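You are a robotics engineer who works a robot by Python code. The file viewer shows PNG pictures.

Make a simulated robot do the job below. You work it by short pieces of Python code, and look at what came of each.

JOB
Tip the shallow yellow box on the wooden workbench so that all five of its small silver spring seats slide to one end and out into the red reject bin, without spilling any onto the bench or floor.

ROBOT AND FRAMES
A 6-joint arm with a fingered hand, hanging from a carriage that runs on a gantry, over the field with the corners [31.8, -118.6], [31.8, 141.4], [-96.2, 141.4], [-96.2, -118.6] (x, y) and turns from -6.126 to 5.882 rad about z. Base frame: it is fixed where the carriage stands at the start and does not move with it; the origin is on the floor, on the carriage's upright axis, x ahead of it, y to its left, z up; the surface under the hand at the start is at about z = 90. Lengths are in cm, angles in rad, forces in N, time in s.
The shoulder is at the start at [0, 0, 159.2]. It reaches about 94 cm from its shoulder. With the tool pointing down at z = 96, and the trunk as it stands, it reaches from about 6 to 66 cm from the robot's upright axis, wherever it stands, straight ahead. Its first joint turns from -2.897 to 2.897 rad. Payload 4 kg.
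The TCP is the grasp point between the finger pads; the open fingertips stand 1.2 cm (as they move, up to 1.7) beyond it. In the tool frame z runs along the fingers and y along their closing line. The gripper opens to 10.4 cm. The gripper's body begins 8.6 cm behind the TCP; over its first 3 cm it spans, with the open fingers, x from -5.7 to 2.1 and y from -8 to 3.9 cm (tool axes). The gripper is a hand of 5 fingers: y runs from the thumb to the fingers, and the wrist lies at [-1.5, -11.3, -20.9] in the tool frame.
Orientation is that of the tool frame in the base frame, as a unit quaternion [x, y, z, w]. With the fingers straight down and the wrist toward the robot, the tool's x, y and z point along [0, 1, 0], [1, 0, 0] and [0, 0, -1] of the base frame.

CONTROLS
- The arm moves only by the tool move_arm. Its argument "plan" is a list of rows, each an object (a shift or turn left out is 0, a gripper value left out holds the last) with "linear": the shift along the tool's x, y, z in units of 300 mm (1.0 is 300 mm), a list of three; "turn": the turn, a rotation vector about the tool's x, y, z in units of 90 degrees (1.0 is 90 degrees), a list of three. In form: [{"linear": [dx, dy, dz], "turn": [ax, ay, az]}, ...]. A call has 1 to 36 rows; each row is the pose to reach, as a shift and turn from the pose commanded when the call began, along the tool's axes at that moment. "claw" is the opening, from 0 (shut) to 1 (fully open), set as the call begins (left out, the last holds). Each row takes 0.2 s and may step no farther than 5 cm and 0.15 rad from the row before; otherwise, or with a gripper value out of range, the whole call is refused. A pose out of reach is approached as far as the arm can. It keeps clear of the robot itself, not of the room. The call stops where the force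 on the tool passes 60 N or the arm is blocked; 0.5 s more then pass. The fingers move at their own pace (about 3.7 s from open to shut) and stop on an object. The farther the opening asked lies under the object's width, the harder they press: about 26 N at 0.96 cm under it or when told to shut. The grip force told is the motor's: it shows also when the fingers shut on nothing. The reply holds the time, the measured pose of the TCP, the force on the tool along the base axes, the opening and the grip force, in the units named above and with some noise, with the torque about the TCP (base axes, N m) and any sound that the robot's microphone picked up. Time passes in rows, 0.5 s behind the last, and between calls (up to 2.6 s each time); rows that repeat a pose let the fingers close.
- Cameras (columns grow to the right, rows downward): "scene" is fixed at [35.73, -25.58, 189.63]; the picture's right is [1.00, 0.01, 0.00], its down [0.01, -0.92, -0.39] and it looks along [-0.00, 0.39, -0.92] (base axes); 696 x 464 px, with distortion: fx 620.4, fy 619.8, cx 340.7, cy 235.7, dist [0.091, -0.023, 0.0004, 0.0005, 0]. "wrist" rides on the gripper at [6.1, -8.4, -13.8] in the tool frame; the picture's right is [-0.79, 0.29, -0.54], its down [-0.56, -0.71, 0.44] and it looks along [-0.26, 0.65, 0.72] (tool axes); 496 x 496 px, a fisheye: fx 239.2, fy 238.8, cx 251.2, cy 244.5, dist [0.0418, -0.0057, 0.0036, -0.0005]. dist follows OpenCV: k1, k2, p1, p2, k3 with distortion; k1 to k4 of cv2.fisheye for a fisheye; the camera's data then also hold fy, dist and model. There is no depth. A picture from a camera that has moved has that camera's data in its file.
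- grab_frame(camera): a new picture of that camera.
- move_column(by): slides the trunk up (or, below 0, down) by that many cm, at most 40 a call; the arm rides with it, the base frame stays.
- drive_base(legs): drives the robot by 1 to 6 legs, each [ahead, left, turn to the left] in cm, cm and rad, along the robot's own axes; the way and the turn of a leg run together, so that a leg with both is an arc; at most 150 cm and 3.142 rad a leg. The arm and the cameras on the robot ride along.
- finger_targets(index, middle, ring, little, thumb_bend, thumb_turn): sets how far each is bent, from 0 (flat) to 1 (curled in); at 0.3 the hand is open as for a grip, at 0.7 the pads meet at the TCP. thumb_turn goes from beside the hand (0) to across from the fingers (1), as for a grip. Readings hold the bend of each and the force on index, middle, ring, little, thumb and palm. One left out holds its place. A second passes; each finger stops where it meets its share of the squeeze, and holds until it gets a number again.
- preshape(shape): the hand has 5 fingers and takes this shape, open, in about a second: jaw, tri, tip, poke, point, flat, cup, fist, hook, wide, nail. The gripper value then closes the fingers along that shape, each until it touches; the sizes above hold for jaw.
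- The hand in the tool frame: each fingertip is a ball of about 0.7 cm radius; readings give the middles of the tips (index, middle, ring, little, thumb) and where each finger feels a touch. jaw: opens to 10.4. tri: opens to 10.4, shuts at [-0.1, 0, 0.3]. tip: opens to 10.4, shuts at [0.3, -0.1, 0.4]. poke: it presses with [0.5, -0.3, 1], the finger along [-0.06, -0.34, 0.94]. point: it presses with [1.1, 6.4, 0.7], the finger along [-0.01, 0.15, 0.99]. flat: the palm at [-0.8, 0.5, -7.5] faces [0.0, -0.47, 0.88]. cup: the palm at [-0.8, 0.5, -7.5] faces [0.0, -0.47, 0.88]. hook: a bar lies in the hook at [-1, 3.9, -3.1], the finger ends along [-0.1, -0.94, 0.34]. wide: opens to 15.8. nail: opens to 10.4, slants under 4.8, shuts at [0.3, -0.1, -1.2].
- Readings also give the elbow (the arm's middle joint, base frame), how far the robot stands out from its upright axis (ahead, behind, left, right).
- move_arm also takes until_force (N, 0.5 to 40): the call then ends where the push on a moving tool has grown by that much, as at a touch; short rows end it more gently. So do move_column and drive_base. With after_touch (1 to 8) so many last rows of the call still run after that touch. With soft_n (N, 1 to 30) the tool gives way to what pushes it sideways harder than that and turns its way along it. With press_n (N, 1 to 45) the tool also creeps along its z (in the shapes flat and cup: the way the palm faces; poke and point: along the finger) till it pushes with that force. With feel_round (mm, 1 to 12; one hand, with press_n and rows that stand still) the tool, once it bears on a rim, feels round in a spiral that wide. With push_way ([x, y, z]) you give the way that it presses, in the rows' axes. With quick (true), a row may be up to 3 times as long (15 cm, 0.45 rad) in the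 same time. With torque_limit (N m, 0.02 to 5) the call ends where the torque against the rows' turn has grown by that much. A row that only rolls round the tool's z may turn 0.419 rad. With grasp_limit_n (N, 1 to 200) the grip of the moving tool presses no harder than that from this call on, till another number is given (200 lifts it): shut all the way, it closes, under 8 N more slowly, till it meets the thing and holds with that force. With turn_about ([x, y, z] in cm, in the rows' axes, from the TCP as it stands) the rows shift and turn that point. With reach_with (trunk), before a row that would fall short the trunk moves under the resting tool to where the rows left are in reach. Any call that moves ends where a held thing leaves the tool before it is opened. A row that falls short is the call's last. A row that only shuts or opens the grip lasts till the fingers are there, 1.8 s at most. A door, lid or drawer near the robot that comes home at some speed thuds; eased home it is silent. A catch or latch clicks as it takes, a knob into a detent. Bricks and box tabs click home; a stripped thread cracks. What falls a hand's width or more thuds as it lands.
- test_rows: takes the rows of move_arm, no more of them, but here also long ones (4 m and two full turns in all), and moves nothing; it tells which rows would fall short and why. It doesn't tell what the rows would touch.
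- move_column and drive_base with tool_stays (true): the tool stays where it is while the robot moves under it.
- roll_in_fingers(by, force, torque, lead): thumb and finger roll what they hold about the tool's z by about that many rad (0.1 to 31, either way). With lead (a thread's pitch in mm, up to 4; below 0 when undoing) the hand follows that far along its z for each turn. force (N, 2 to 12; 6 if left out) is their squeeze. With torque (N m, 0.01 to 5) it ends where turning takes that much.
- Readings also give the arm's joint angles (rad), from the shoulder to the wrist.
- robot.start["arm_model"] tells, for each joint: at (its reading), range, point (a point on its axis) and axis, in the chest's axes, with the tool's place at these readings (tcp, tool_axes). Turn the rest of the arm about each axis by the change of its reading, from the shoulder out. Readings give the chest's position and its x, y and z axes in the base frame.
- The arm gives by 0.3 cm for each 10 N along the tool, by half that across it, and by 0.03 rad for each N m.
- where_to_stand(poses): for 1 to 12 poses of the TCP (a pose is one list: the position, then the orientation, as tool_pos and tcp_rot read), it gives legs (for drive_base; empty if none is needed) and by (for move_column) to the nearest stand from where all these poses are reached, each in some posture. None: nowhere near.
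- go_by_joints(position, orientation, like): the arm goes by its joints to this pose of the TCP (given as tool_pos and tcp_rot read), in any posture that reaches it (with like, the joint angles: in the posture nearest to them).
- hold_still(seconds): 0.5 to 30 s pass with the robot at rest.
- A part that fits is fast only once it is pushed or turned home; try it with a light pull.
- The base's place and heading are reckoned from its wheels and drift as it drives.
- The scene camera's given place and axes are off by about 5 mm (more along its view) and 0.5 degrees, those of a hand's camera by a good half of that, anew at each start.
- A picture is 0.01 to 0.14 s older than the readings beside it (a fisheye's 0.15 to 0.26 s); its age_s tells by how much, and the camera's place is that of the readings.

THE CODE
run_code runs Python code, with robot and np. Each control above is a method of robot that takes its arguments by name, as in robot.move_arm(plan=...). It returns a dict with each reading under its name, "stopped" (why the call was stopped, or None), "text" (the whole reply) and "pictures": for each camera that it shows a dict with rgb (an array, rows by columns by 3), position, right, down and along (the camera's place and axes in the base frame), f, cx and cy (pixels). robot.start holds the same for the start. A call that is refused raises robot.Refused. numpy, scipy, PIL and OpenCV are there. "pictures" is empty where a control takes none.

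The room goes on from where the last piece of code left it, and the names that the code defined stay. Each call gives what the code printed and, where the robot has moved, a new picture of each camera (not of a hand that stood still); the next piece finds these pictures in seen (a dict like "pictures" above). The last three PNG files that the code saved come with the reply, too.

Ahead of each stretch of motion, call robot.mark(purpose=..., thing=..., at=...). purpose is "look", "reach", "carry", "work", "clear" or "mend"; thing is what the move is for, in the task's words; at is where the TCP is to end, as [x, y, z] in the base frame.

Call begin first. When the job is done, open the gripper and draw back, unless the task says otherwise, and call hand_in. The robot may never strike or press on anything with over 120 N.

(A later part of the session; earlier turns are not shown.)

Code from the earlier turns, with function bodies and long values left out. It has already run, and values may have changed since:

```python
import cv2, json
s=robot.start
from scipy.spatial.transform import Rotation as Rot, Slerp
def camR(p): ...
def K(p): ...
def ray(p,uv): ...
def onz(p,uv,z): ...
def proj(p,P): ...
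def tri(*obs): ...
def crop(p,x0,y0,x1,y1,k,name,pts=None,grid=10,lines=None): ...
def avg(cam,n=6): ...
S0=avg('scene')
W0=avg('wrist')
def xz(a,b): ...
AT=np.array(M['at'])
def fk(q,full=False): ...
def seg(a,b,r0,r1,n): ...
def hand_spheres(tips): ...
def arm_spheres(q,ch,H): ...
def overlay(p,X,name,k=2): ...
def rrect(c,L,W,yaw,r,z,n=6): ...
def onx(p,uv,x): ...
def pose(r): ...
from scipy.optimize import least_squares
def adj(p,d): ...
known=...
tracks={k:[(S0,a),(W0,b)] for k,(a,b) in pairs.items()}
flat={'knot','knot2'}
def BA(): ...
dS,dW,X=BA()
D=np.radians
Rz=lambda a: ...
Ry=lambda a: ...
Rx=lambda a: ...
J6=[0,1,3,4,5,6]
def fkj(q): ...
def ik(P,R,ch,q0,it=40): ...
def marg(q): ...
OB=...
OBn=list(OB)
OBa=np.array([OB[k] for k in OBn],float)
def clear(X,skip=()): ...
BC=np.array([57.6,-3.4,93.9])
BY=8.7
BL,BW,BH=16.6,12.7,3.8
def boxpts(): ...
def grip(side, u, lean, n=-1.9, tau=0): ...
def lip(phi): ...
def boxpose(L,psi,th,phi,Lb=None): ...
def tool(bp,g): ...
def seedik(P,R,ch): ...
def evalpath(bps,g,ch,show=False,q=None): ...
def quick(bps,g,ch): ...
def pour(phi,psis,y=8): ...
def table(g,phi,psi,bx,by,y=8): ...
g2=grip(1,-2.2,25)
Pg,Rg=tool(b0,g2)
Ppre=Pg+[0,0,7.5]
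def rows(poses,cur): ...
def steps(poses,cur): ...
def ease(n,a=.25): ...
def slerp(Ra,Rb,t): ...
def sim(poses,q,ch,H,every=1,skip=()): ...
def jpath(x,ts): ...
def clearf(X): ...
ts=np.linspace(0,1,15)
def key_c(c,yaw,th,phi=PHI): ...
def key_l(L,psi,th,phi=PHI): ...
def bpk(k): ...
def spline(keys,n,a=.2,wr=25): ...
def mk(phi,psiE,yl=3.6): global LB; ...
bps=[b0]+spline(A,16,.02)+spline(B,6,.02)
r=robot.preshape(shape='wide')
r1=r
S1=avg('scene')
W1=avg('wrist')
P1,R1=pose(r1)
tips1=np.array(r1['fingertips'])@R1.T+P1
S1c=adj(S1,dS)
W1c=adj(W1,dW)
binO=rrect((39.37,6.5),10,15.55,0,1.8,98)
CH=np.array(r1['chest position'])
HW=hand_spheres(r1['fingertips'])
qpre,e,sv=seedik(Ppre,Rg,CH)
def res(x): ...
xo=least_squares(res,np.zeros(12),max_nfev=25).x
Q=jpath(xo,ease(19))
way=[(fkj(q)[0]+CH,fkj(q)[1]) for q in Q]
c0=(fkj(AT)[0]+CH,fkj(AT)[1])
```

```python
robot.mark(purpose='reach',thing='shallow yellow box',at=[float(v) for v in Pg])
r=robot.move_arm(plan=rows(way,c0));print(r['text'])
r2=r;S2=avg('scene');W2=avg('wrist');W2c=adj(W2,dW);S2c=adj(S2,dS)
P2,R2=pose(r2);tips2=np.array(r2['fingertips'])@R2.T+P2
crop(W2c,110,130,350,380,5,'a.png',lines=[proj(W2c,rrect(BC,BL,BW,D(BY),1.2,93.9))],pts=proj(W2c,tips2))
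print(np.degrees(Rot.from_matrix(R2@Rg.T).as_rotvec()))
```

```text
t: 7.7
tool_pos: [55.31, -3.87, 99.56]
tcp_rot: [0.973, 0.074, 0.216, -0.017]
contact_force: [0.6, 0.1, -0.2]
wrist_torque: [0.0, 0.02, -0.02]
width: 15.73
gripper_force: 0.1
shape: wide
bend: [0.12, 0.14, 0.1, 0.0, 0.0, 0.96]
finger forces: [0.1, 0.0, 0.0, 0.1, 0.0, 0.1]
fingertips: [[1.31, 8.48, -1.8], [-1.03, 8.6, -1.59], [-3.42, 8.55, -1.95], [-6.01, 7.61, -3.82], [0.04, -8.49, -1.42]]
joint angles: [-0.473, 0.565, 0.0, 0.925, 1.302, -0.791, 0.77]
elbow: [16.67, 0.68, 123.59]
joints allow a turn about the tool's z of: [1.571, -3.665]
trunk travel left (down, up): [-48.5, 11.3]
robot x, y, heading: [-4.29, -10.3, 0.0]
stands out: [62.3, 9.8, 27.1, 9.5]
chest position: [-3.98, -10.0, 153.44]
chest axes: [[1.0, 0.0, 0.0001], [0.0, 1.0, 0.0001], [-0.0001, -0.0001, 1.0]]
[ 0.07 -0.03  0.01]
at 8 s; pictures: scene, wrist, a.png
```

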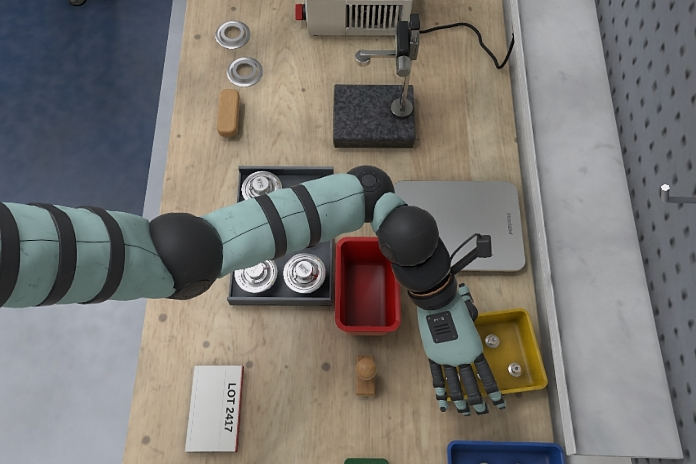

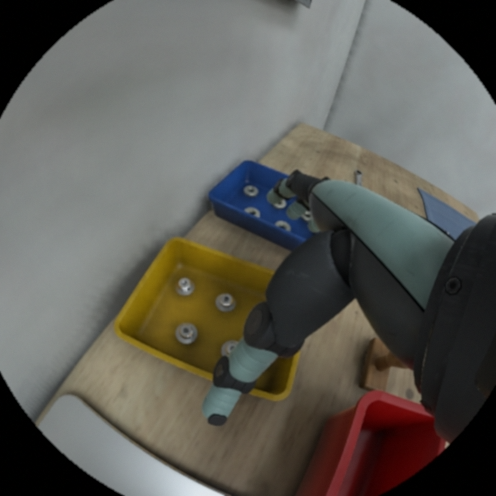

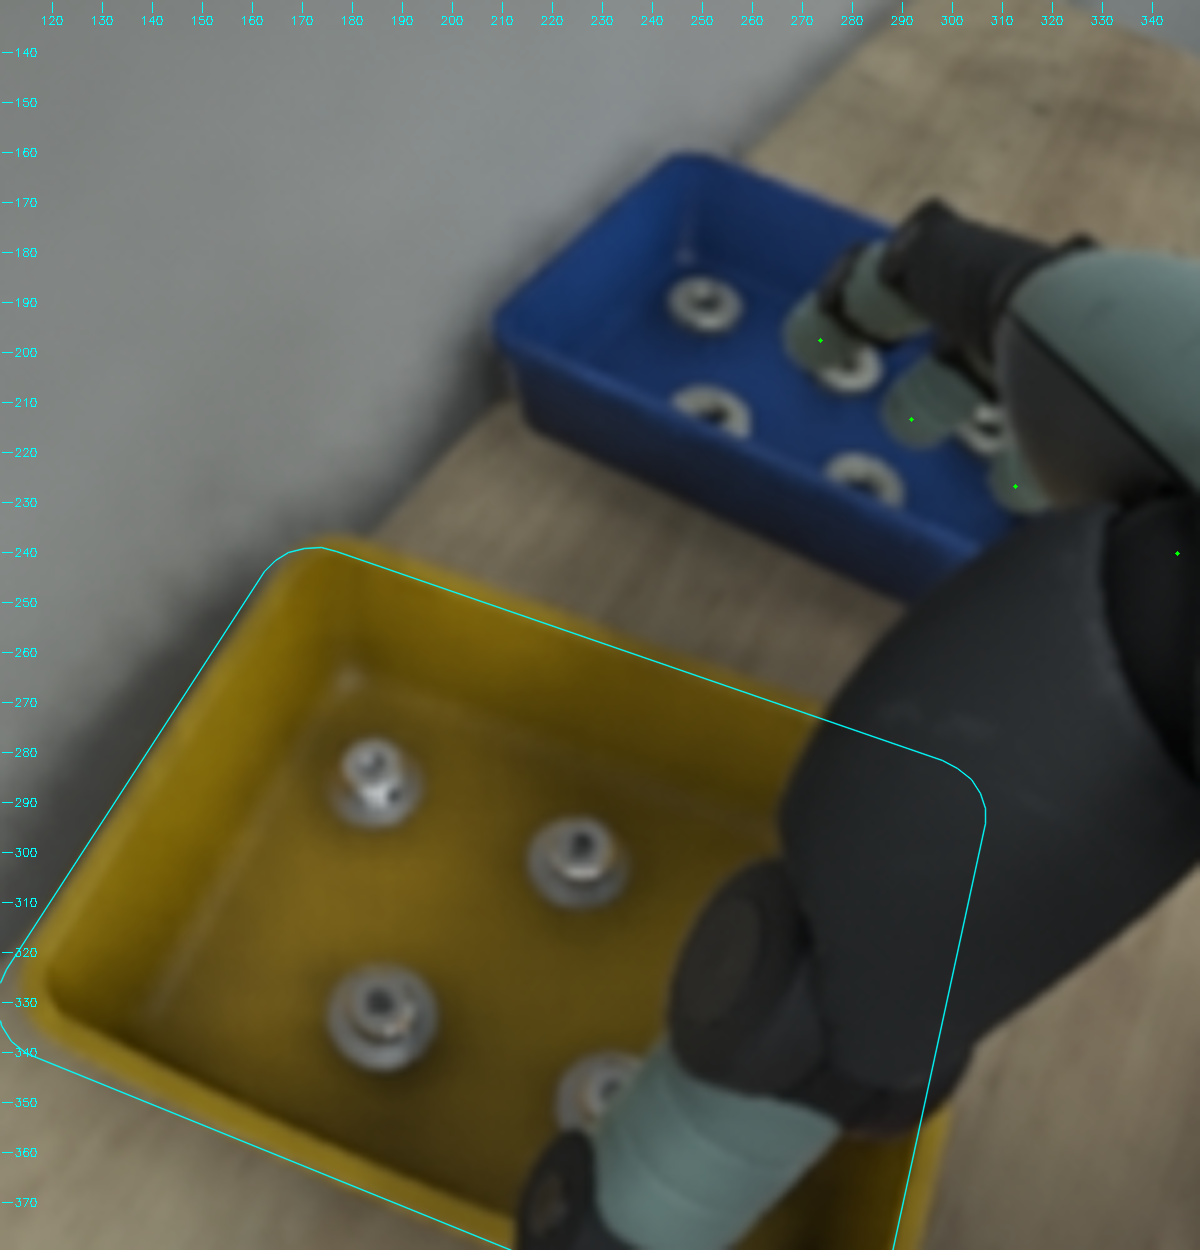

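```python
crop(W2,105,225,315,410,6,'a.png')
crop(W2,285,320,460,496,6,'b.png')
crop(S2c,400,270,560,425,7,'c.png',pts=proj(S2c,tips2))
```

```text
at 8 s; pictures: a.png, b.png, c.png
```

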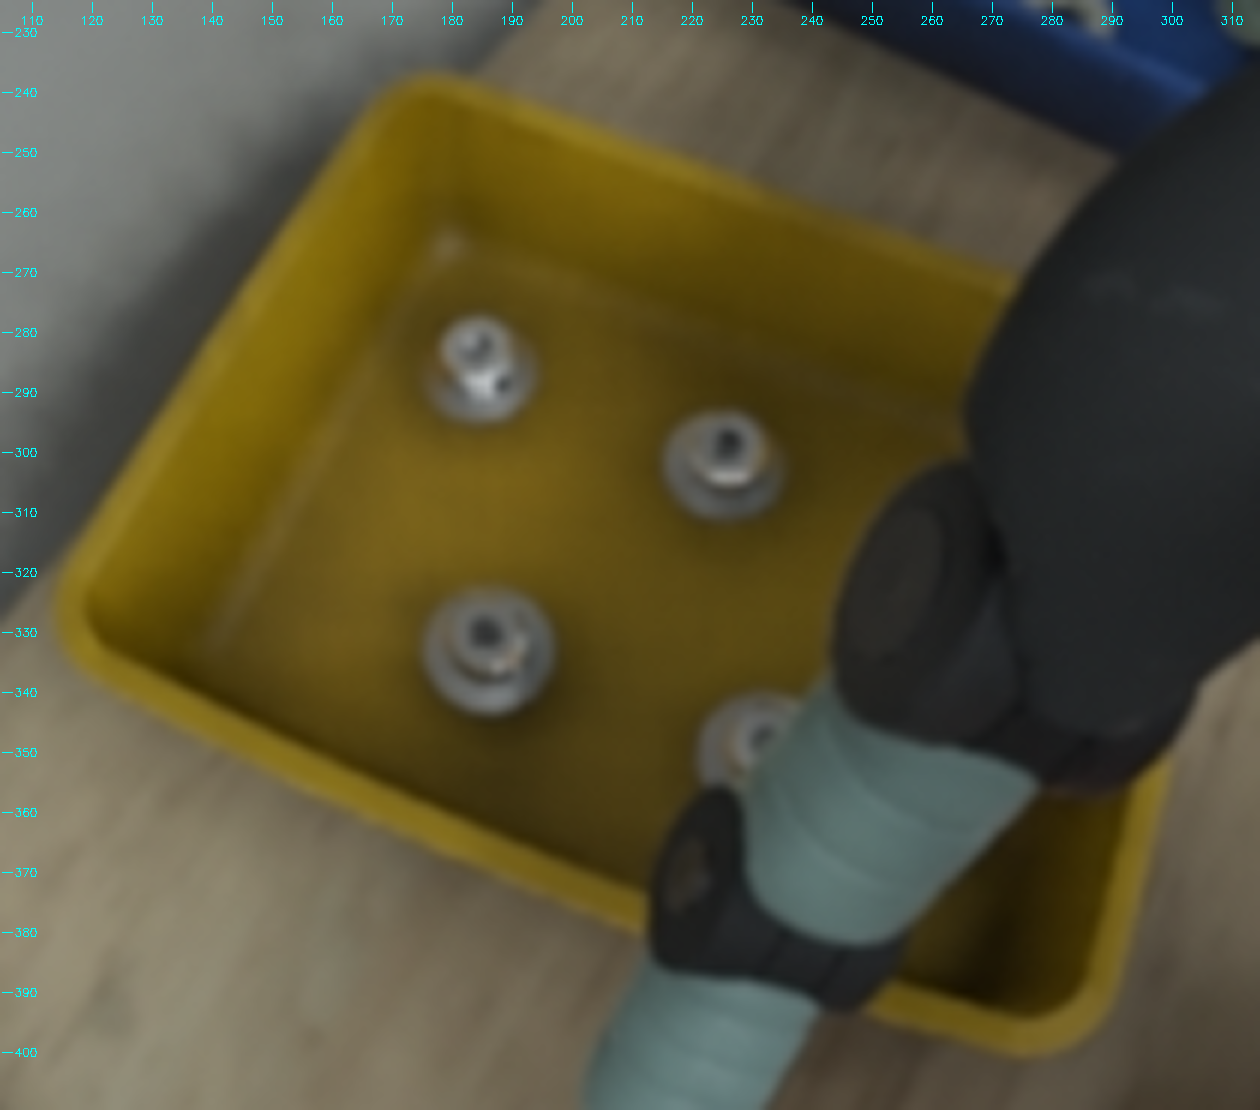

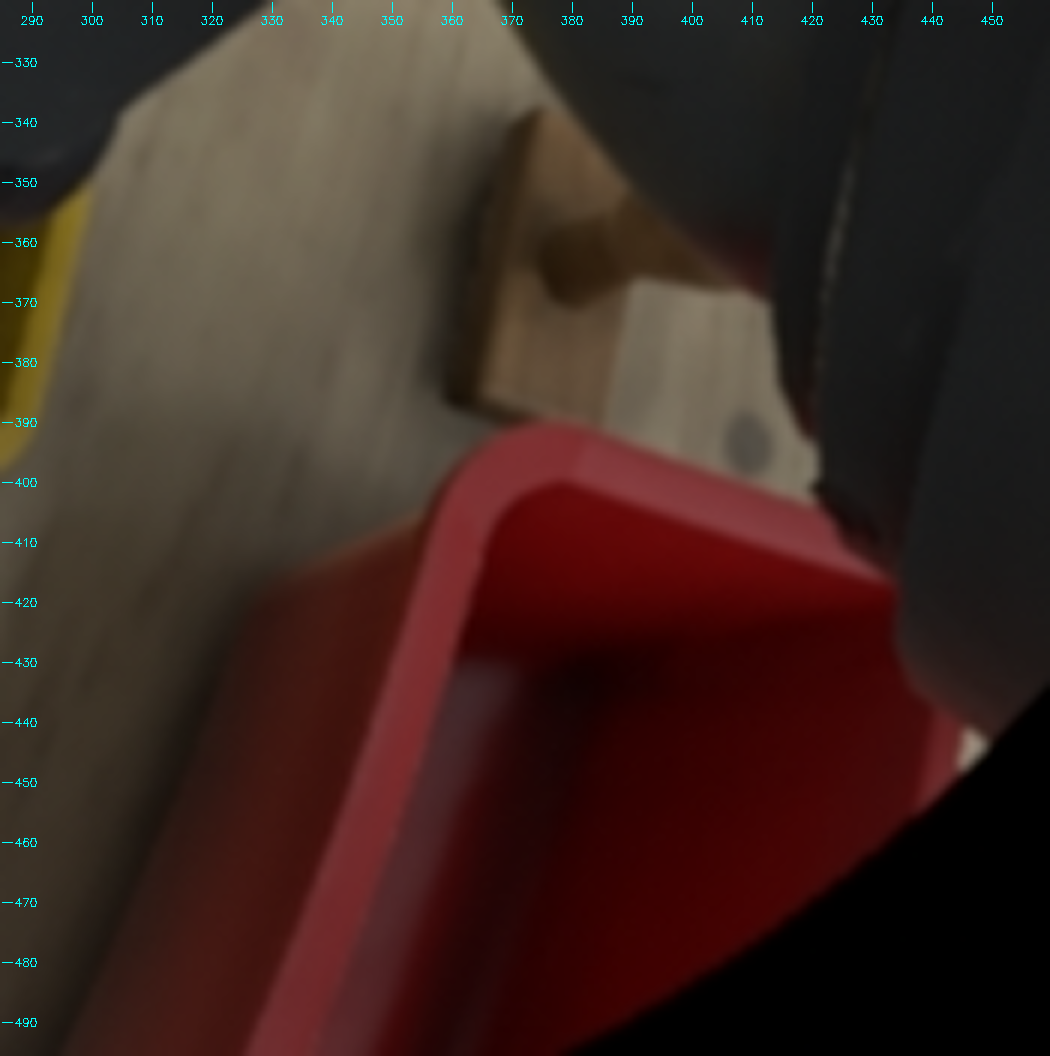

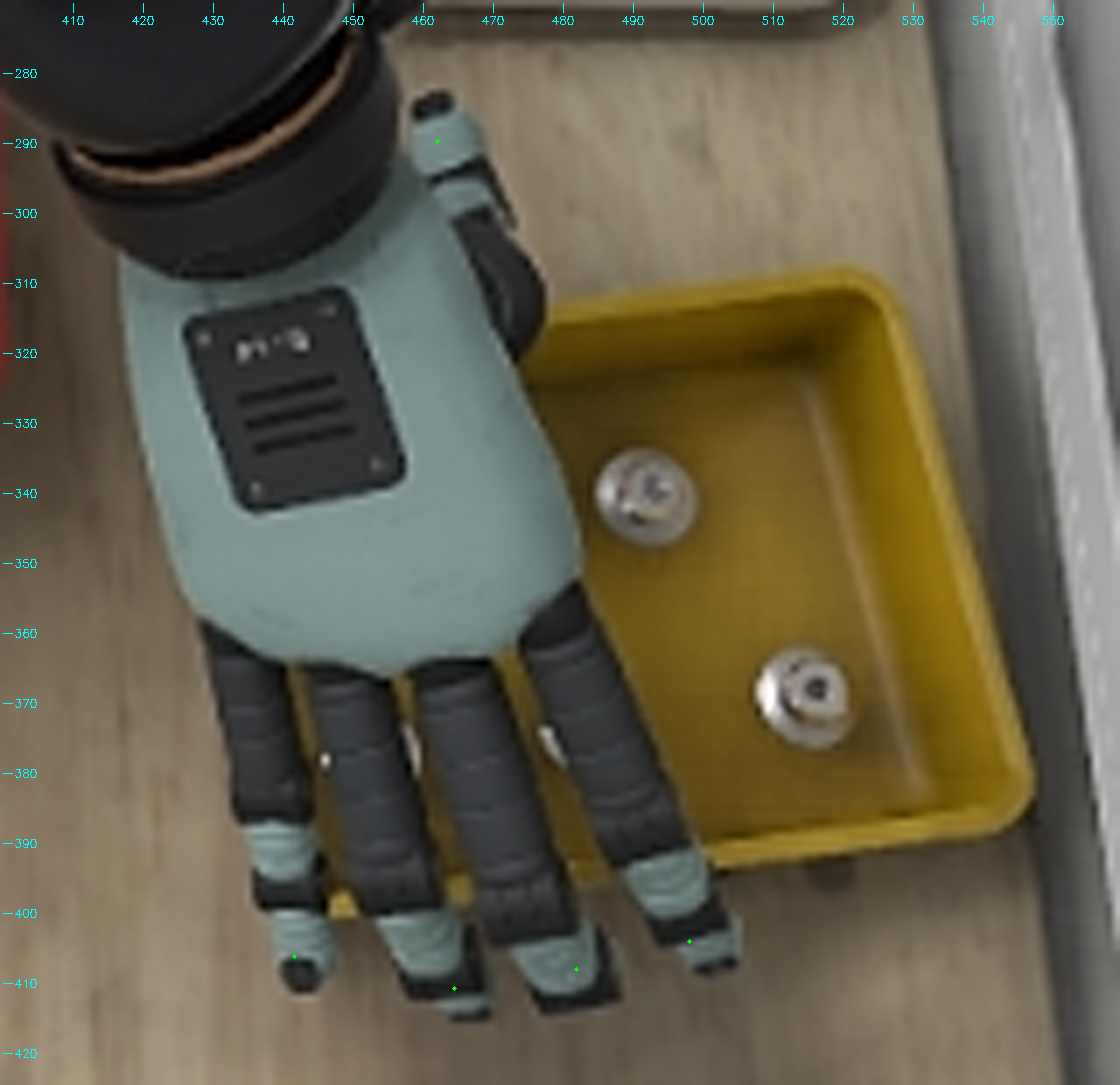

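```python
def px(pts,x0,y0,k): return [((a+.5)/k-.5+x0,(b+.5)/k-.5+y0) for a,b in pts]
edges={'box':[(W2,px([(432,72),(620,137),(850,218),(1000,270),(320,168),(210,335),(100,505),(56,610),(100,683),(300,787),(600,926),(900,1026),(1025,1057),(1110,1005),(1165,800)],105,225,6)),
 (S0,px([(200,192),(500,153),(800,112),(885,103),(960,180),(1030,430),(1090,640),(1103,700),(1030,752),(700,797),(350,847),(295,851),(225,770),(175,520),(128,300),(140,212)],410,295,8)),
 (W1,px([(465,140),(600,197),(850,335),(400,990),(500,1030),(243,850),(325,520),(410,200)],200,240,12))],
 'bin':[(S0,[(335.2,283),(399.3,283),(367,236.6),(367,331),(335.9,250),(398.4,250),(334.6,315),(400.1,315),(350,236.6),(385,236.7),(350,330.8),(385,331.1)]),
 (W2,px([(250,1045),(340,785),(425,540),(470,455),(545,421),(650,450),(800,503),(958,750)],285,320,6)),
 (W1,px([(285,417),(400,472),(700,642),(778,735),(400,948),(560,1025),(180,838),(78,730),(160,565)],120,240,7))]}
known+=[(S2,tips2[4],(463,289),1.5),(S2,tips2[3],(442.7,406.3),1.5),(S2,tips2[0],(500.7,403.5),2),(S1,tips1[3],(443.8,222.7),2),(S1,tips1[4],(309,185.7),2),(W2,tips2[0],(273,197),1.2),(W2,tips2[1],(292.8,212.5),1.2)]
tracks['knot'].append((W2,(409.3,393.7)));tracks['T'].append((W1,(156.7,294.3)))
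tracks['s1']=[(S0,(516.1,367.6)),(W2,(184.3,282.4))];tracks['s2']=[(S0,(484.6,372.3)),(W2,(226.1,298.4))];tracks['s3']=[(S0,(492.8,339.1)),(W2,(185.7,330.3))];tracks['s4']=[(S0,(462.1,343.3)),(W2,(232,348))]
for k in('binNE','binNW','binSE','binSW','yNE','ySW'): tracks.pop(k,None)
def sdrr(P,m):
    cx,cy,z,yaw,L,W,rr=m;p=(P-[cx,cy,z])@Rz(yaw);d=np.abs(p[...,:2])-[L/2-rr,W/2-rr]
    return np.linalg.norm(np.maximum(d,0),axis=-1)+np.minimum(d.max(-1),0)-rr
names=list(tracks);x0=np.r_[dS,dW,90,BC,BY,BL,BW,1.2,39.37,6.5,98,0,10,15.55,1.8,np.concatenate([tri(*tracks[k])[0] for k in names])]
def res(x):
    cache={}
    def c(p):
        if id(p) not in cache: cache[id(p)]=adj(p,x[6:12] if p['model']=='fisheye' else x[:6])
        return cache[id(p)]
    r=[x[:6]/[.4,.4,.7,.007,.007,.007],x[6:12]/[.25,.25,.35,.004,.004,.004],[(x[12]-90)/.5]]
    for p,X,uv,sg in known: r.append((proj(c(p),X)[0]-uv)/sg)
    for i,k in enumerate(names):
        X=x[27+3*i:30+3*i]
        for p,uv in tracks[k]: r.append((proj(c(p),X)[0]-uv)/(1.0 if p['model']=='fisheye' else .6))
        if k in flat: r.append([(X[2]-x[12])/.03])
    for k,m in(('box',x[13:20]),('bin',x[20:27])):
        for p,uvs in edges[k]: r.append(sdrr(np.array([onz(c(p),uv,m[2]) for uv in uvs]),m)/.15)
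    return np.concatenate(r)
o=least_squares(res,x0);x=o.x;dS,dW=x[:6],x[6:12]
print('cost',o.cost,len(o.fun),'scene',x[:3],np.degrees(x[3:6]),'wrist',x[6:9],np.degrees(x[9:12]),'bench',x[12]);print('box',x[13:20]);print('bin',x[20:27])
for i,k in enumerate(names): print(k,x[27+3*i:30+3*i])
mBox=x[13:20].copy();mBin=x[20:27].copy();ZB=x[12]
W2c=adj(W2,dW);Sc=adj(S0,dS)
print('back edge',onz(W2c,(190,231),ZB),onz(W2c,(106,326),ZB),onz(Sc,(535,300),ZB))
print('floor corners',[(onz(W2c,uv,ZB+.3)-mBox[:3])@Rz(mBox[3]) for uv in[(179.5,265),(140,332)]],[(onz(Sc,uv,ZB+.3)-mBox[:3])@Rz(mBox[3]) for uv in[(531,382),(515,323)]])
```

```text
cost 10.6090564267871 151 scene [-0.03 -0.34 -0.38] [ 0.31 -0.22  0.21] wrist [ 0.02  0.18 -0.4 ] [-0.31  0.11  0.05] bench 90.3684678485646
box [57.26 -3.57 94.17  8.25 16.64 12.69  1.39]
bin [39.15  6.39 98.23 -0.37 10.   15.5   1.95]
knot [32.6  -5.09 90.37]
T [46.35 13.86 92.21]
stamp [38.9  -6.63 96.43]
ring1 [29.02 24.92 92.35]
ring2 [28.99 17.25 91.8 ]
knot2 [20.4  -4.8  90.37]
s1 [62.43 -5.31 91.86]
s2 [57.56 -6.08 91.74]
s3 [59.29 -0.85 91.84]
s4 [54.45 -1.57 91.77]
back edge [ 66.94 -12.94  90.37] [67.17  3.32 90.37] [67.2   6.19 90.37]
floor corners [array([ 6.81, -4.96, -3.5 ]), array([ 6.9 ,  4.29, -3.5 ])] [array([ 6.96, -4.73, -3.5 ]), array([ 6.92,  4.79, -3.5 ])]
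at 8 s; pictures: none, as the robot has not moved
```

```python
def intool(p,r):
    P,R=pose(r);q=dict(p);q['position']=R.T@(p['position']-P)
    for k in('right','down','along'): q[k]=R.T@p[k]
    return q
Wt0=intool(adj(W0,dW),s);St0=intool(adj(S0,dS),s);Wt2=intool(W2c,r2);St2=intool(adj(S2,dS),r2);St1=intool(adj(S1,dS),r1)
print('jaw thumb',[onx(Wt0,uv,0.05) for uv in[(217,366.5),(237,352),(272,323)]])
print(' scene',[onx(St0,uv,0.05) for uv in[(363,95.5),(369.5,83),(378,66)]])
print(' tri',tri((Wt0,(237,352)),(St0,(369.5,83))),tri((Wt0,(217,366.5)),(St0,(363,95.5))))
print('wide thumb',[onx(Wt2,uv,0.05) for uv in[(215,407),(233,375),(272,328)]])
print(' tri',tri((Wt2,(233,375)),(St2,(465,293)),(St1,(322,179))),tri((Wt2,(272,328)),(St2,(469,312))))
crop(W2,190,290,320,430,8,'a.png')
crop(W0,190,270,320,410,8,'b.png')
```

```text
jaw thumb [array([ 0.05, -6.06,  0.2 ]), array([ 0.05, -5.2 , -1.73]), array([ 0.05, -3.84, -4.39])]
 scene [array([ 0.05, -5.92,  0.39]), array([ 0.05, -5.23, -2.02]), array([ 0.05, -4.39, -5.07])]
 tri (array([ 0.14, -5.24, -1.9 ]), [0.2, 0.1]) (array([-0.  , -5.98,  0.34]), [0.9, 0.5])
wide thumb [array([ 0.05, -8.44, -1.69]), array([ 0.05, -6.54, -2.41]), array([ 0.05, -4.11, -4.75])]
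 tri (array([ 0.31, -6.9 , -2.98]), [5.0, 3.6, 3.0]) (array([ 0.53, -4.16, -5.05]), [6.1, 2.1])
at 8 s; pictures: a.png, b.png
```

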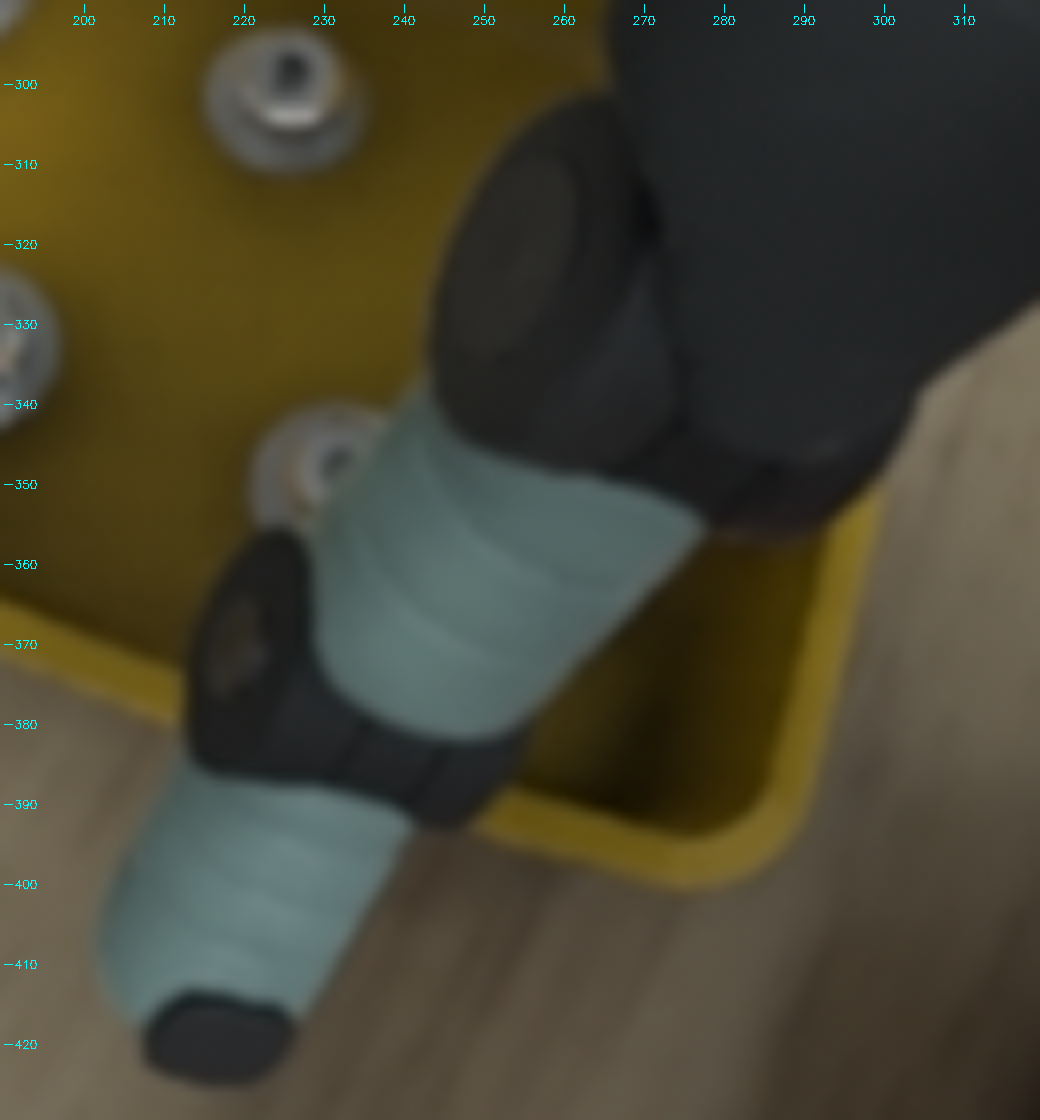

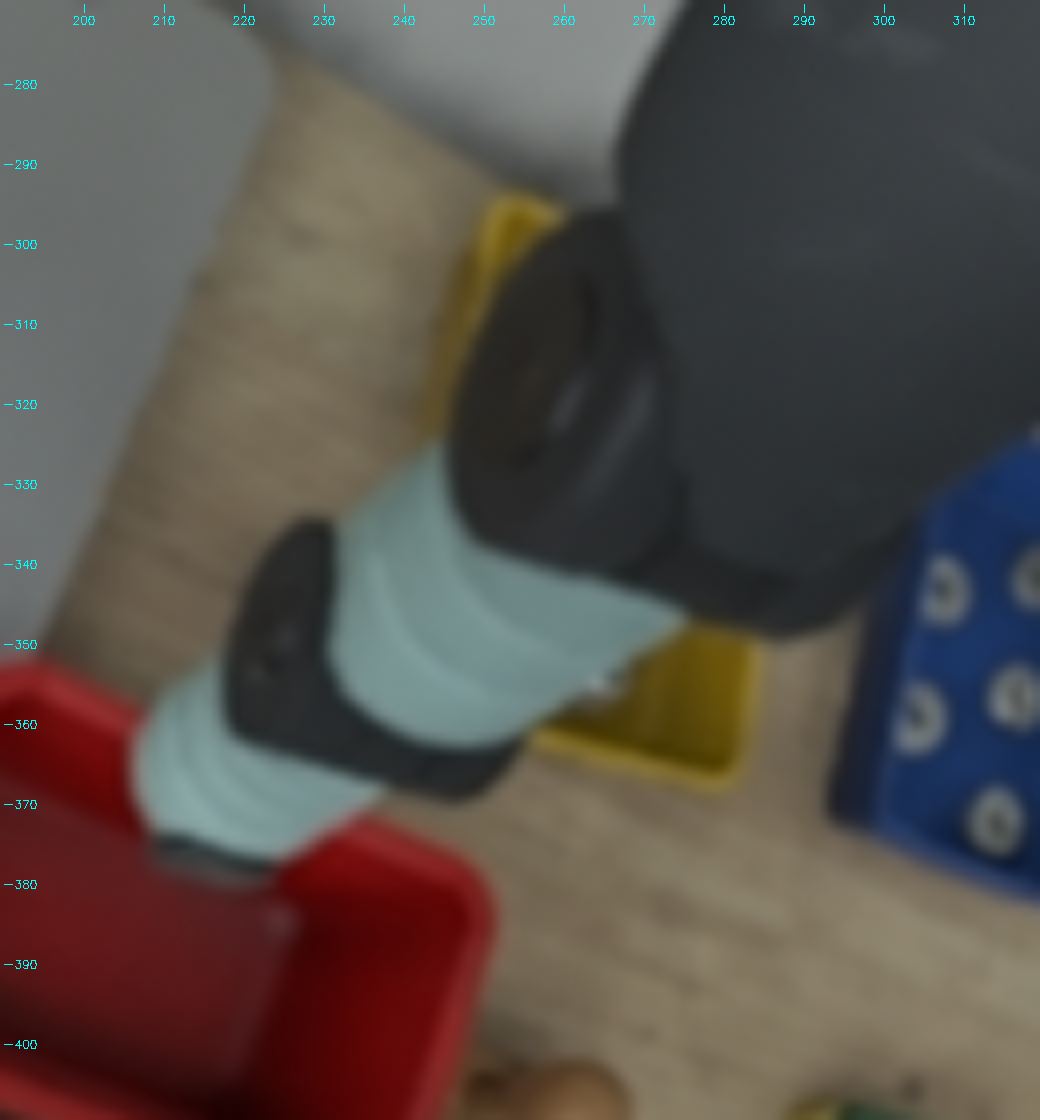

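```python
BC=mBox[:3].copy();BY=8.4;BH=3.8
dxy=np.array([-.22,-.11])
for i,k in enumerate(OBn):
    OBa[i,0:2]=np.array(OB[k][0:2])+dxy[0];OBa[i,2:4]=np.array(OB[k][2:4])+dxy[1]
    if k not in('wall','peg','shelf','hooks'): OBa[i,5]=OB[k][5]+.25
OBa[OBn.index('wall'),0]=67.0
tipsG=np.array(r2['fingertips']);tipsG[4]=[0,-5.1,.45];HG=hand_spheres(tipsG)
def grip3(lean,tau,u=-1.8,vf=-6.8,hr=1.15):
    R=grip(1,0,lean,0,tau)[1];T=tipsG@R.T
    p=np.array([u,vf-T[1,1],-BH+hr-T[2,2]]);return p,R
CH=np.array(r2['chest position']);q2=np.array(r2['joint angles'])
for lean,tau in[(25,-9),(22,-10)]:
    g=grip3(lean,tau);print(lean,tau,g[0],'\n',tipsG@g[1].T+g[0]+[0,0,BH])
g3=grip3(25,-9);b0=(BC,Rz(BY))
A,B=mk(25,168);bps=[b0]+spline(A,16,.02)+spline(B,6,.02)
evalpath(bps,g3,CH,True,q2)
```

```text
25 -9 [-1.8   1.85 -1.63] 
 [[-1.37 -6.87  3.  ]
 [-3.41 -6.8   1.82]
 [-5.72 -6.64  1.15]
 [-8.86 -5.81  1.89]
 [-1.61  6.95  2.56]]
22 -10 [-1.8   1.86 -1.68] 
 [[-1.26 -6.87  2.77]
 [-3.35 -6.8   1.69]
 [-5.7  -6.65  1.15]
 [-8.8  -5.86  2.07]
 [-1.63  6.95  2.59]]
0 tilt 0 [55.21 -2.01 92.54] [-0.43  0.54  0.79  0.97 -0.83  1.13] e 0.00 sv 7.5 (2.0, 'binE', 60) (0.0, 'bench', 166)
1 tilt 0 [54.37 -2.   97.16] [-0.45  0.51  1.01  1.19 -0.92  0.88] e 0.00 sv 9.4 (4.8, 'binE', 59) (1.6, 'wall', 70)
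2 tilt 0 [ 52.95  -1.62 100.03] [-0.45  0.43  1.25  1.27 -0.98  0.62] e 0.01 sv 9.4 (6.5, 'blue', 46) (2.3, 'binE', 190)
3 tilt 0 [ 51.52  -1.1  101.67] [-0.42  0.32  1.48  1.16 -1.07  0.43] e 0.00 sv 7.2 (5.6, 'binE', 69) (1.4, 'binE', 190)
4 tilt 0 [ 50.43  -0.77 102.41] [-0.36  0.24  1.61  0.94 -1.15  0.39] e 0.00 sv 5.3 (4.8, 'binE', 69) (2.0, 'binE', 188)
5 tilt 1 [ 49.54  -0.5  102.94] [-0.25  0.17  1.7   0.53 -1.23  0.5 ] e 0.00 sv 3.8 (4.5, 'binE', 69) (2.5, 'binE', 186)
6 tilt 2 [ 48.85  -0.23 103.3 ] [-0.09  0.15  1.74 -0.12 -1.26  0.81] e 0.00 sv 3.3 (4.7, 'binE', 69) (2.9, 'binE', 184)
7 tilt 3 [ 48.35   0.17 103.54] [ 0.05  0.21  1.69 -0.7  -1.24  1.06] e 0.00 sv 4.1 (4.9, 'binE', 69) (3.0, 'binE', 179)
8 tilt 6 [ 48.04   0.74 103.71] [ 0.1   0.28  1.63 -1.   -1.19  1.1 ] e 0.01 sv 5.2 (4.9, 'binE', 69) (2.3, 'binE', 168)
9 tilt 10 [ 47.9    1.08 103.95] [ 0.11  0.32  1.58 -1.14 -1.16  1.02] e 0.00 sv 6.0 (5.0, 'binE', 69) (1.8, 'binE', 166)
10 tilt 16 [ 47.92   0.57 104.75] [ 0.12  0.35  1.58 -1.23 -1.15  0.92] e 0.00 sv 6.2 (5.5, 'binS', 69) (1.8, 'binE', 243)
11 tilt 25 [ 48.1   -0.79 106.85] [ 0.14  0.34  1.67 -1.3  -1.15  0.79] e 0.00 sv 5.7 (7.5, 'binE', 69) (2.7, 'binE', 243)
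12 tilt 34 [ 48.14  -1.66 108.71] [ 0.15  0.29  1.78 -1.26 -1.12  0.58] e 0.01 sv 5.3 (9.1, 'peg', 55) (3.2, 'binE', 166)
13 tilt 44 [ 47.72  -0.85 109.72] [ 0.13  0.2   1.89 -1.08 -1.07  0.26] e 0.01 sv 5.2 (9.2, 'peg', 57) (3.0, 'binE', 167)
14 tilt 55 [ 46.86   0.65 110.47] [ 0.07  0.07  1.98 -0.82 -0.96 -0.1 ] e 0.00 sv 5.6 (10.0, 'binE', 69) (2.9, 'binE', 167)
15 tilt 66 [ 45.73   1.53 110.67] [ 0.02 -0.07  2.03 -0.6  -0.78 -0.42] e 0.00 sv 6.5 (9.8, 'binS', 69) (2.5, 'binE', 167)
16 tilt 76 [ 44.43   2.08 110.44] [-0.02 -0.18  2.02 -0.47 -0.55 -0.64] e 0.00 sv 7.3 (9.4, 'binS', 69) (2.1, 'binE', 167)
17 tilt 86 [ 43.3    2.45 109.81] [-0.09 -0.26  1.97 -0.34 -0.3  -0.83] e 0.00 sv 7.5 (8.6, 'binS', 69) (1.5, 'binE', 87)
18 tilt 96 [ 41.85   2.85 109.55] [-0.14 -0.32  1.9  -0.26 -0.03 -0.98] e 0.00 sv 7.0 (8.2, 'binS', 69) (1.2, 'binE', 87)
19 tilt 106 [ 40.18   3.25 109.38] [-0.19 -0.35  1.8  -0.23  0.25 -1.12] e 0.01 sv 6.1 (7.6, 'parts', 75) (1.5, 'binE', 87)
20 tilt 116 [ 38.37   3.63 108.95] [-0.21 -0.35  1.67 -0.25  0.52 -1.26] e 0.00 sv 4.9 (5.5, 'tray', 75) (1.7, 'binE', 0)
21 tilt 126 [ 36.6    3.99 108.25] [-0.18 -0.32  1.5  -0.38  0.78 -1.46] e 0.00 sv 3.6 (3.1, 'tray', 75) (1.7, 'binE', 0)
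22 tilt 136 [ 34.97   4.31 107.27] [-0.03 -0.21  1.23 -0.83  0.98 -1.9 ] e 0.01 sv 2.5 (1.5, 'bench', 75) (1.9, 'binE', 0)
at 8 s; pictures: none, as the robot has not moved
```

```python
g3=grip3(24,-9.5,vf=-6.85);Pg,Rg=tool(b0,g3)
cur=pose(r2);f0=cur[0]+cur[1]@tipsG[1];f1=Pg+Rg@tipsG[1];vdir=Rz(BY)[:,1]
path=[]
for t in ease(10,.35):
    c1=f0+[0,0,-4];c2=f1-vdir*1.6+[0,0,.1]
    f=(1-t)**3*f0+3*t*(1-t)**2*c1+3*t*t*(1-t)*c2+t**3*f1;R=slerp(cur[1],Rg,min(1,t*1.2));path.append((f-R@tipsG[1],R))
    T=(tipsG@R.T+path[-1][0]-BC)@Rz(BY);print(T[0],T[2],T[3])
print(steps(path,cur))
robot.mark(purpose='reach',thing='shallow yellow box',at=[float(v) for v in Pg])
r=robot.move_arm(plan=rows(path,cur),grasp_limit_n=20);print(r['text'])
if r['stopped'] is None and np.linalg.norm(r['contact_force'])<5:
    r=robot.finger_targets(thumb_bend=0.5);print(r['text'])
```

```text
[-1.5  -8.5   7.21] [-5.85 -8.58  5.34] [-8.99 -7.66  5.95]
[-1.49 -8.51  6.2 ] [-5.84 -8.56  4.35] [-8.98 -7.65  4.97]
[-1.47 -8.5   4.77] [-5.83 -8.5   2.93] [-8.97 -7.61  3.58]
[-1.45 -8.45  3.26] [-5.81 -8.4   1.43] [-8.95 -7.52  2.12]
[-1.41 -8.32  1.88] [-5.78 -8.22  0.06] [-8.92 -7.36  0.78]
[-1.38 -8.12  0.71] [-5.76 -7.96 -1.09] [-8.89 -7.12 -0.34]
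[-1.36 -7.8  -0.18] [-5.74 -7.6  -1.96] [-8.86 -6.77 -1.18]
[-1.34 -7.41 -0.69] [-5.72 -7.18 -2.46] [-8.85 -6.36 -1.66]
[-1.34 -7.06 -0.86] [-5.72 -6.83 -2.63] [-8.84 -6.01 -1.83]
[-1.34 -6.92 -0.88] [-5.72 -6.69 -2.65] [-8.84 -5.88 -1.85]
(np.float64(1.2919689968225672), 0.026670707669839543)
t: 9.9
tool_pos: [55.24, -1.98, 92.52]
tcp_rot: [0.973, 0.054, 0.202, -0.097]
contact_force: [0.7, -1.3, -0.4]
wrist_torque: [-0.02, 0.01, 0.02]
width: 15.73
gripper_force: 0.0
shape: wide
bend: [0.12, 0.14, 0.1, 0.0, 0.0, 0.96]
finger forces: [0.1, 0.0, 0.4, 0.0, 0.1, 0.0]
fingertips: [[1.31, 8.48, -1.8], [-1.03, 8.6, -1.59], [-3.42, 8.55, -1.95], [-5.97, 7.71, -3.85], [0.04, -8.49, -1.42]]
touch: [-, -, [-3.53, 6.94, -4.43], -, -]
joint angles: [-0.421, 0.548, 0.0, 0.777, 0.96, -0.846, 1.131]
elbow: [17.07, -0.86, 123.38]
joints allow a turn about the tool's z of: [0.698, -2.618]
trunk travel left (down, up): [-48.5, 11.3]
robot x, y, heading: [-4.29, -10.3, 0.0]
stands out: [62.2, 9.7, 24.2, 9.4]
chest position: [-3.99, -10.0, 153.44]
chest axes: [[1.0, 0.0, 0.0], [0.0, 1.0, 0.0], [0.0, 0.0, 1.0]]
t: 11.1
tool_pos: [55.26, -2.01, 92.56]
tcp_rot: [0.973, 0.054, 0.202, -0.098]
contact_force: [-0.6, 1.1, 0.2]
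mean force: [-0.22, 0.1, 0.56]
wrist_torque: [-0.06, 0.02, 0.01]
width: 12.86
gripper_force: 0.8
shape: fingers
bend: [0.12, 0.14, 0.1, 0.0, 0.32, 0.95]
finger forces: [0.0, 0.1, 0.9, 0.0, 0.5, 0.0]
fingertips: [[1.31, 8.48, -1.8], [-1.03, 8.6, -1.59], [-3.42, 8.55, -1.95], [-5.97, 7.71, -3.85], [0.38, -5.68, 0.19]]
touch: [-, -, [-3.47, 7.08, -4.49], -, [0.33, -4.49, -0.59]]
joint angles: [-0.421, 0.546, 0.0, 0.782, 0.96, -0.85, 1.129]
elbow: [16.83, -0.77, 123.5]
trunk travel left (down, up): [-48.5, 11.3]
robot x, y, heading: [-4.29, -10.3, 0.0]
stands out: [62.2, 9.6, 24.2, 9.4]
chest position: [-3.98, -10.01, 153.44]
chest axes: [[1.0, -0.0001, 0.0001], [0.0001, 1.0, -0.0001], [-0.0001, 0.0001, 1.0]]
at 11 s; pictures: scene, wrist
```

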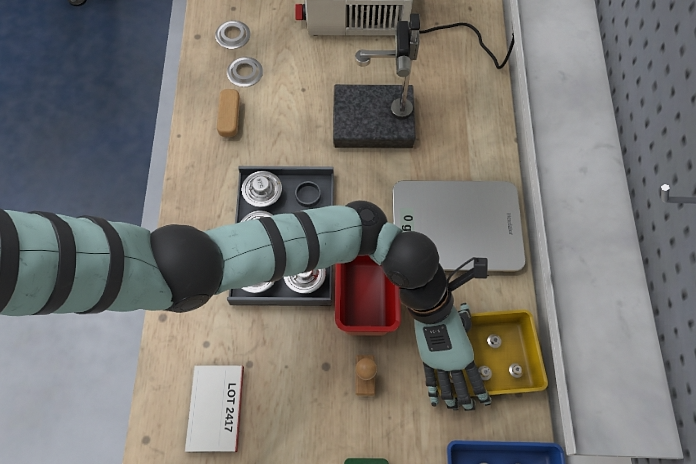

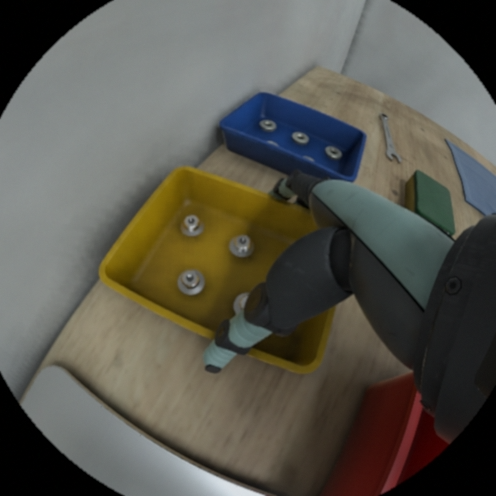

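```python
r=robot.grab_frame(camera='wrist');print(r['text'])
W3=avg('wrist');S3=avg('scene');W3c=adj(W3,dW);S3c=adj(S3,dS)
ol=rrect(BC,BL,BW,D(BY),1.4,BC[2])
crop(W3c,90,150,350,390,5,'a.png',lines=[proj(W3c,ol)])
crop(S3c,400,280,560,425,7,'c.png',lines=[proj(S3c,ol)])
```

```text
taken
at 11 s; pictures: a.png, c.png
```

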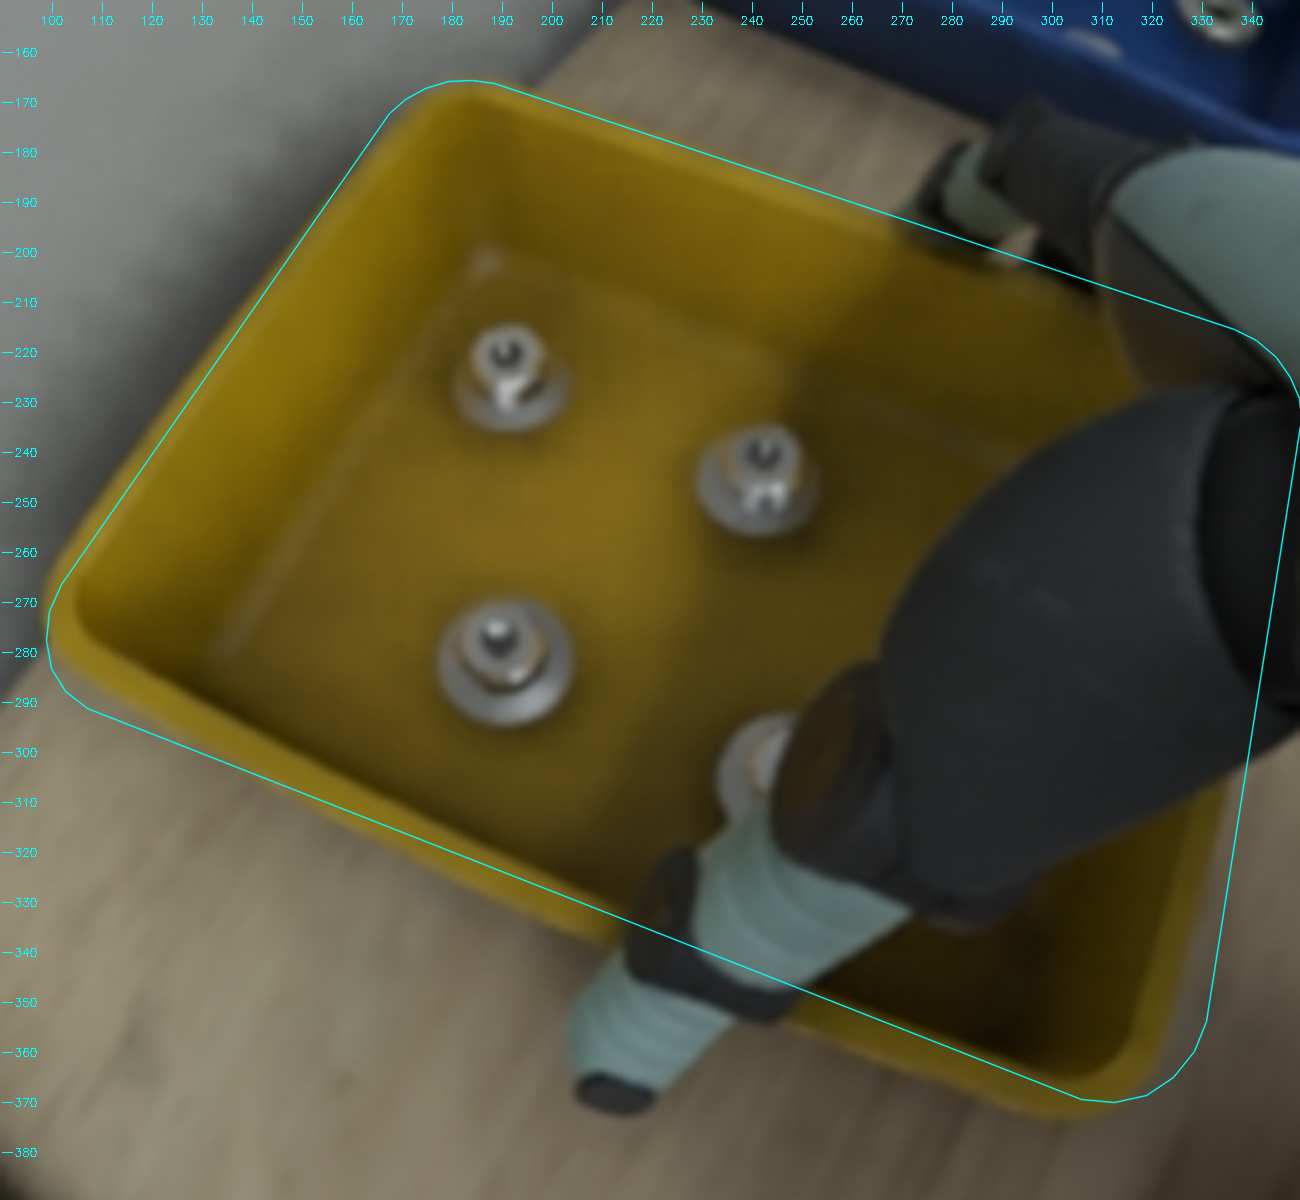

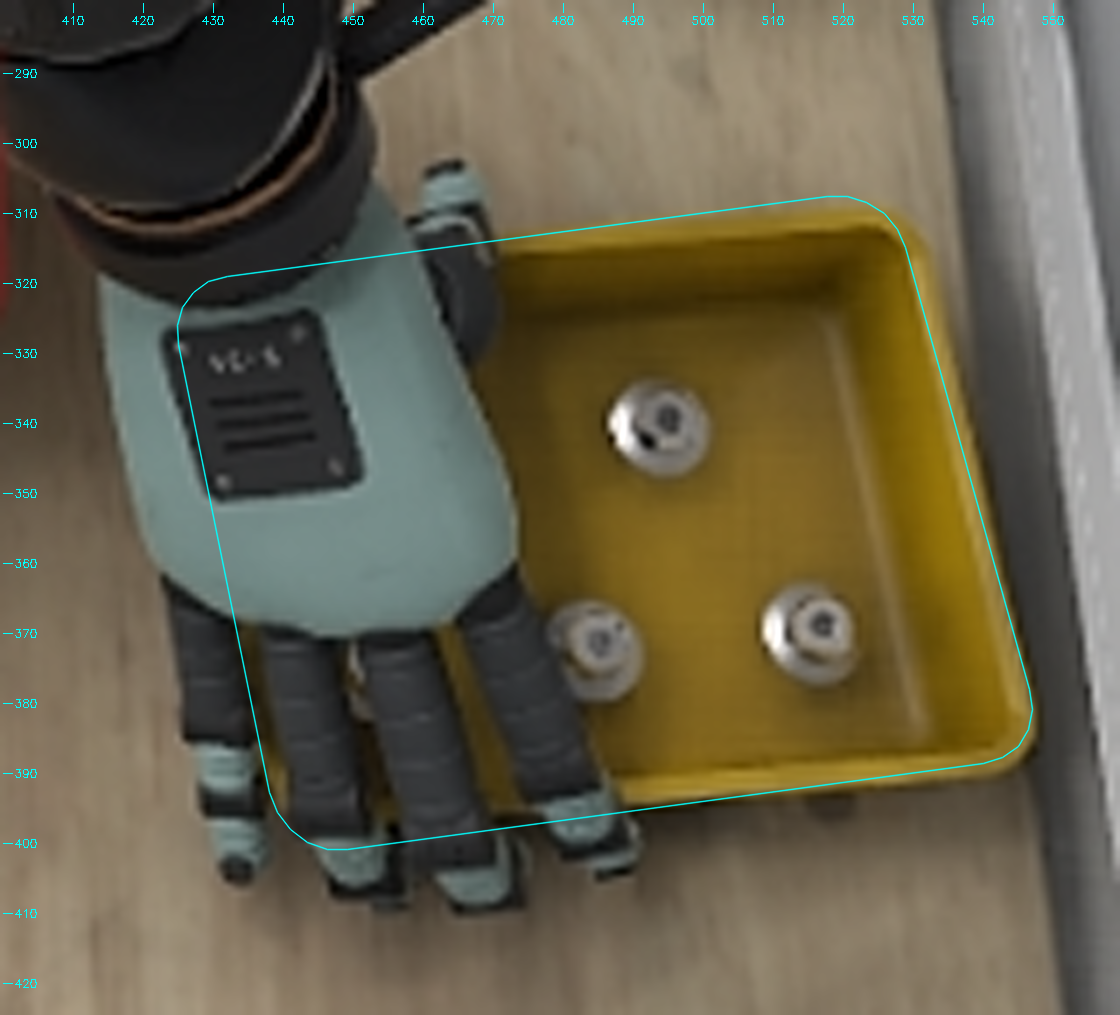

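```python
r=robot.hold_still(seconds=0.5);print(r['text'])
```

```text
t: 11.6
tool_pos: [55.25, -1.95, 92.56]
tcp_rot: [0.973, 0.054, 0.202, -0.097]
contact_force: [-0.1, -0.2, 0.4]
mean force: [0.12, -0.52, 1.03]
wrist_torque: [-0.04, 0.04, 0.04]
width: 12.91
gripper_force: 0.6
shape: fingers
bend: [0.12, 0.14, 0.1, 0.0, 0.32, 0.96]
finger forces: [0.0, 0.0, 0.9, 0.0, 0.3, 0.1]
fingertips: [[1.31, 8.48, -1.8], [-1.03, 8.6, -1.59], [-3.42, 8.55, -1.95], [-5.97, 7.71, -3.85], [0.41, -5.79, 0.23]]
touch: [-, -, [-3.51, 7.06, -4.33], -, [0.26, -4.56, -0.59]]
joint angles: [-0.422, 0.55, 0.0, 0.777, 0.962, -0.848, 1.131]
elbow: [16.84, -0.43, 123.57]
trunk travel left (down, up): [-48.5, 11.3]
robot x, y, heading: [-4.29, -10.3, 0.0]
stands out: [62.2, 9.7, 24.3, 9.4]
chest position: [-3.99, -10.01, 153.44]
chest axes: [[1.0, -0.0001, 0.0], [0.0001, 1.0, -0.0001], [0.0, 0.0001, 1.0]]
at 12 s; pictures: scene, wrist
```

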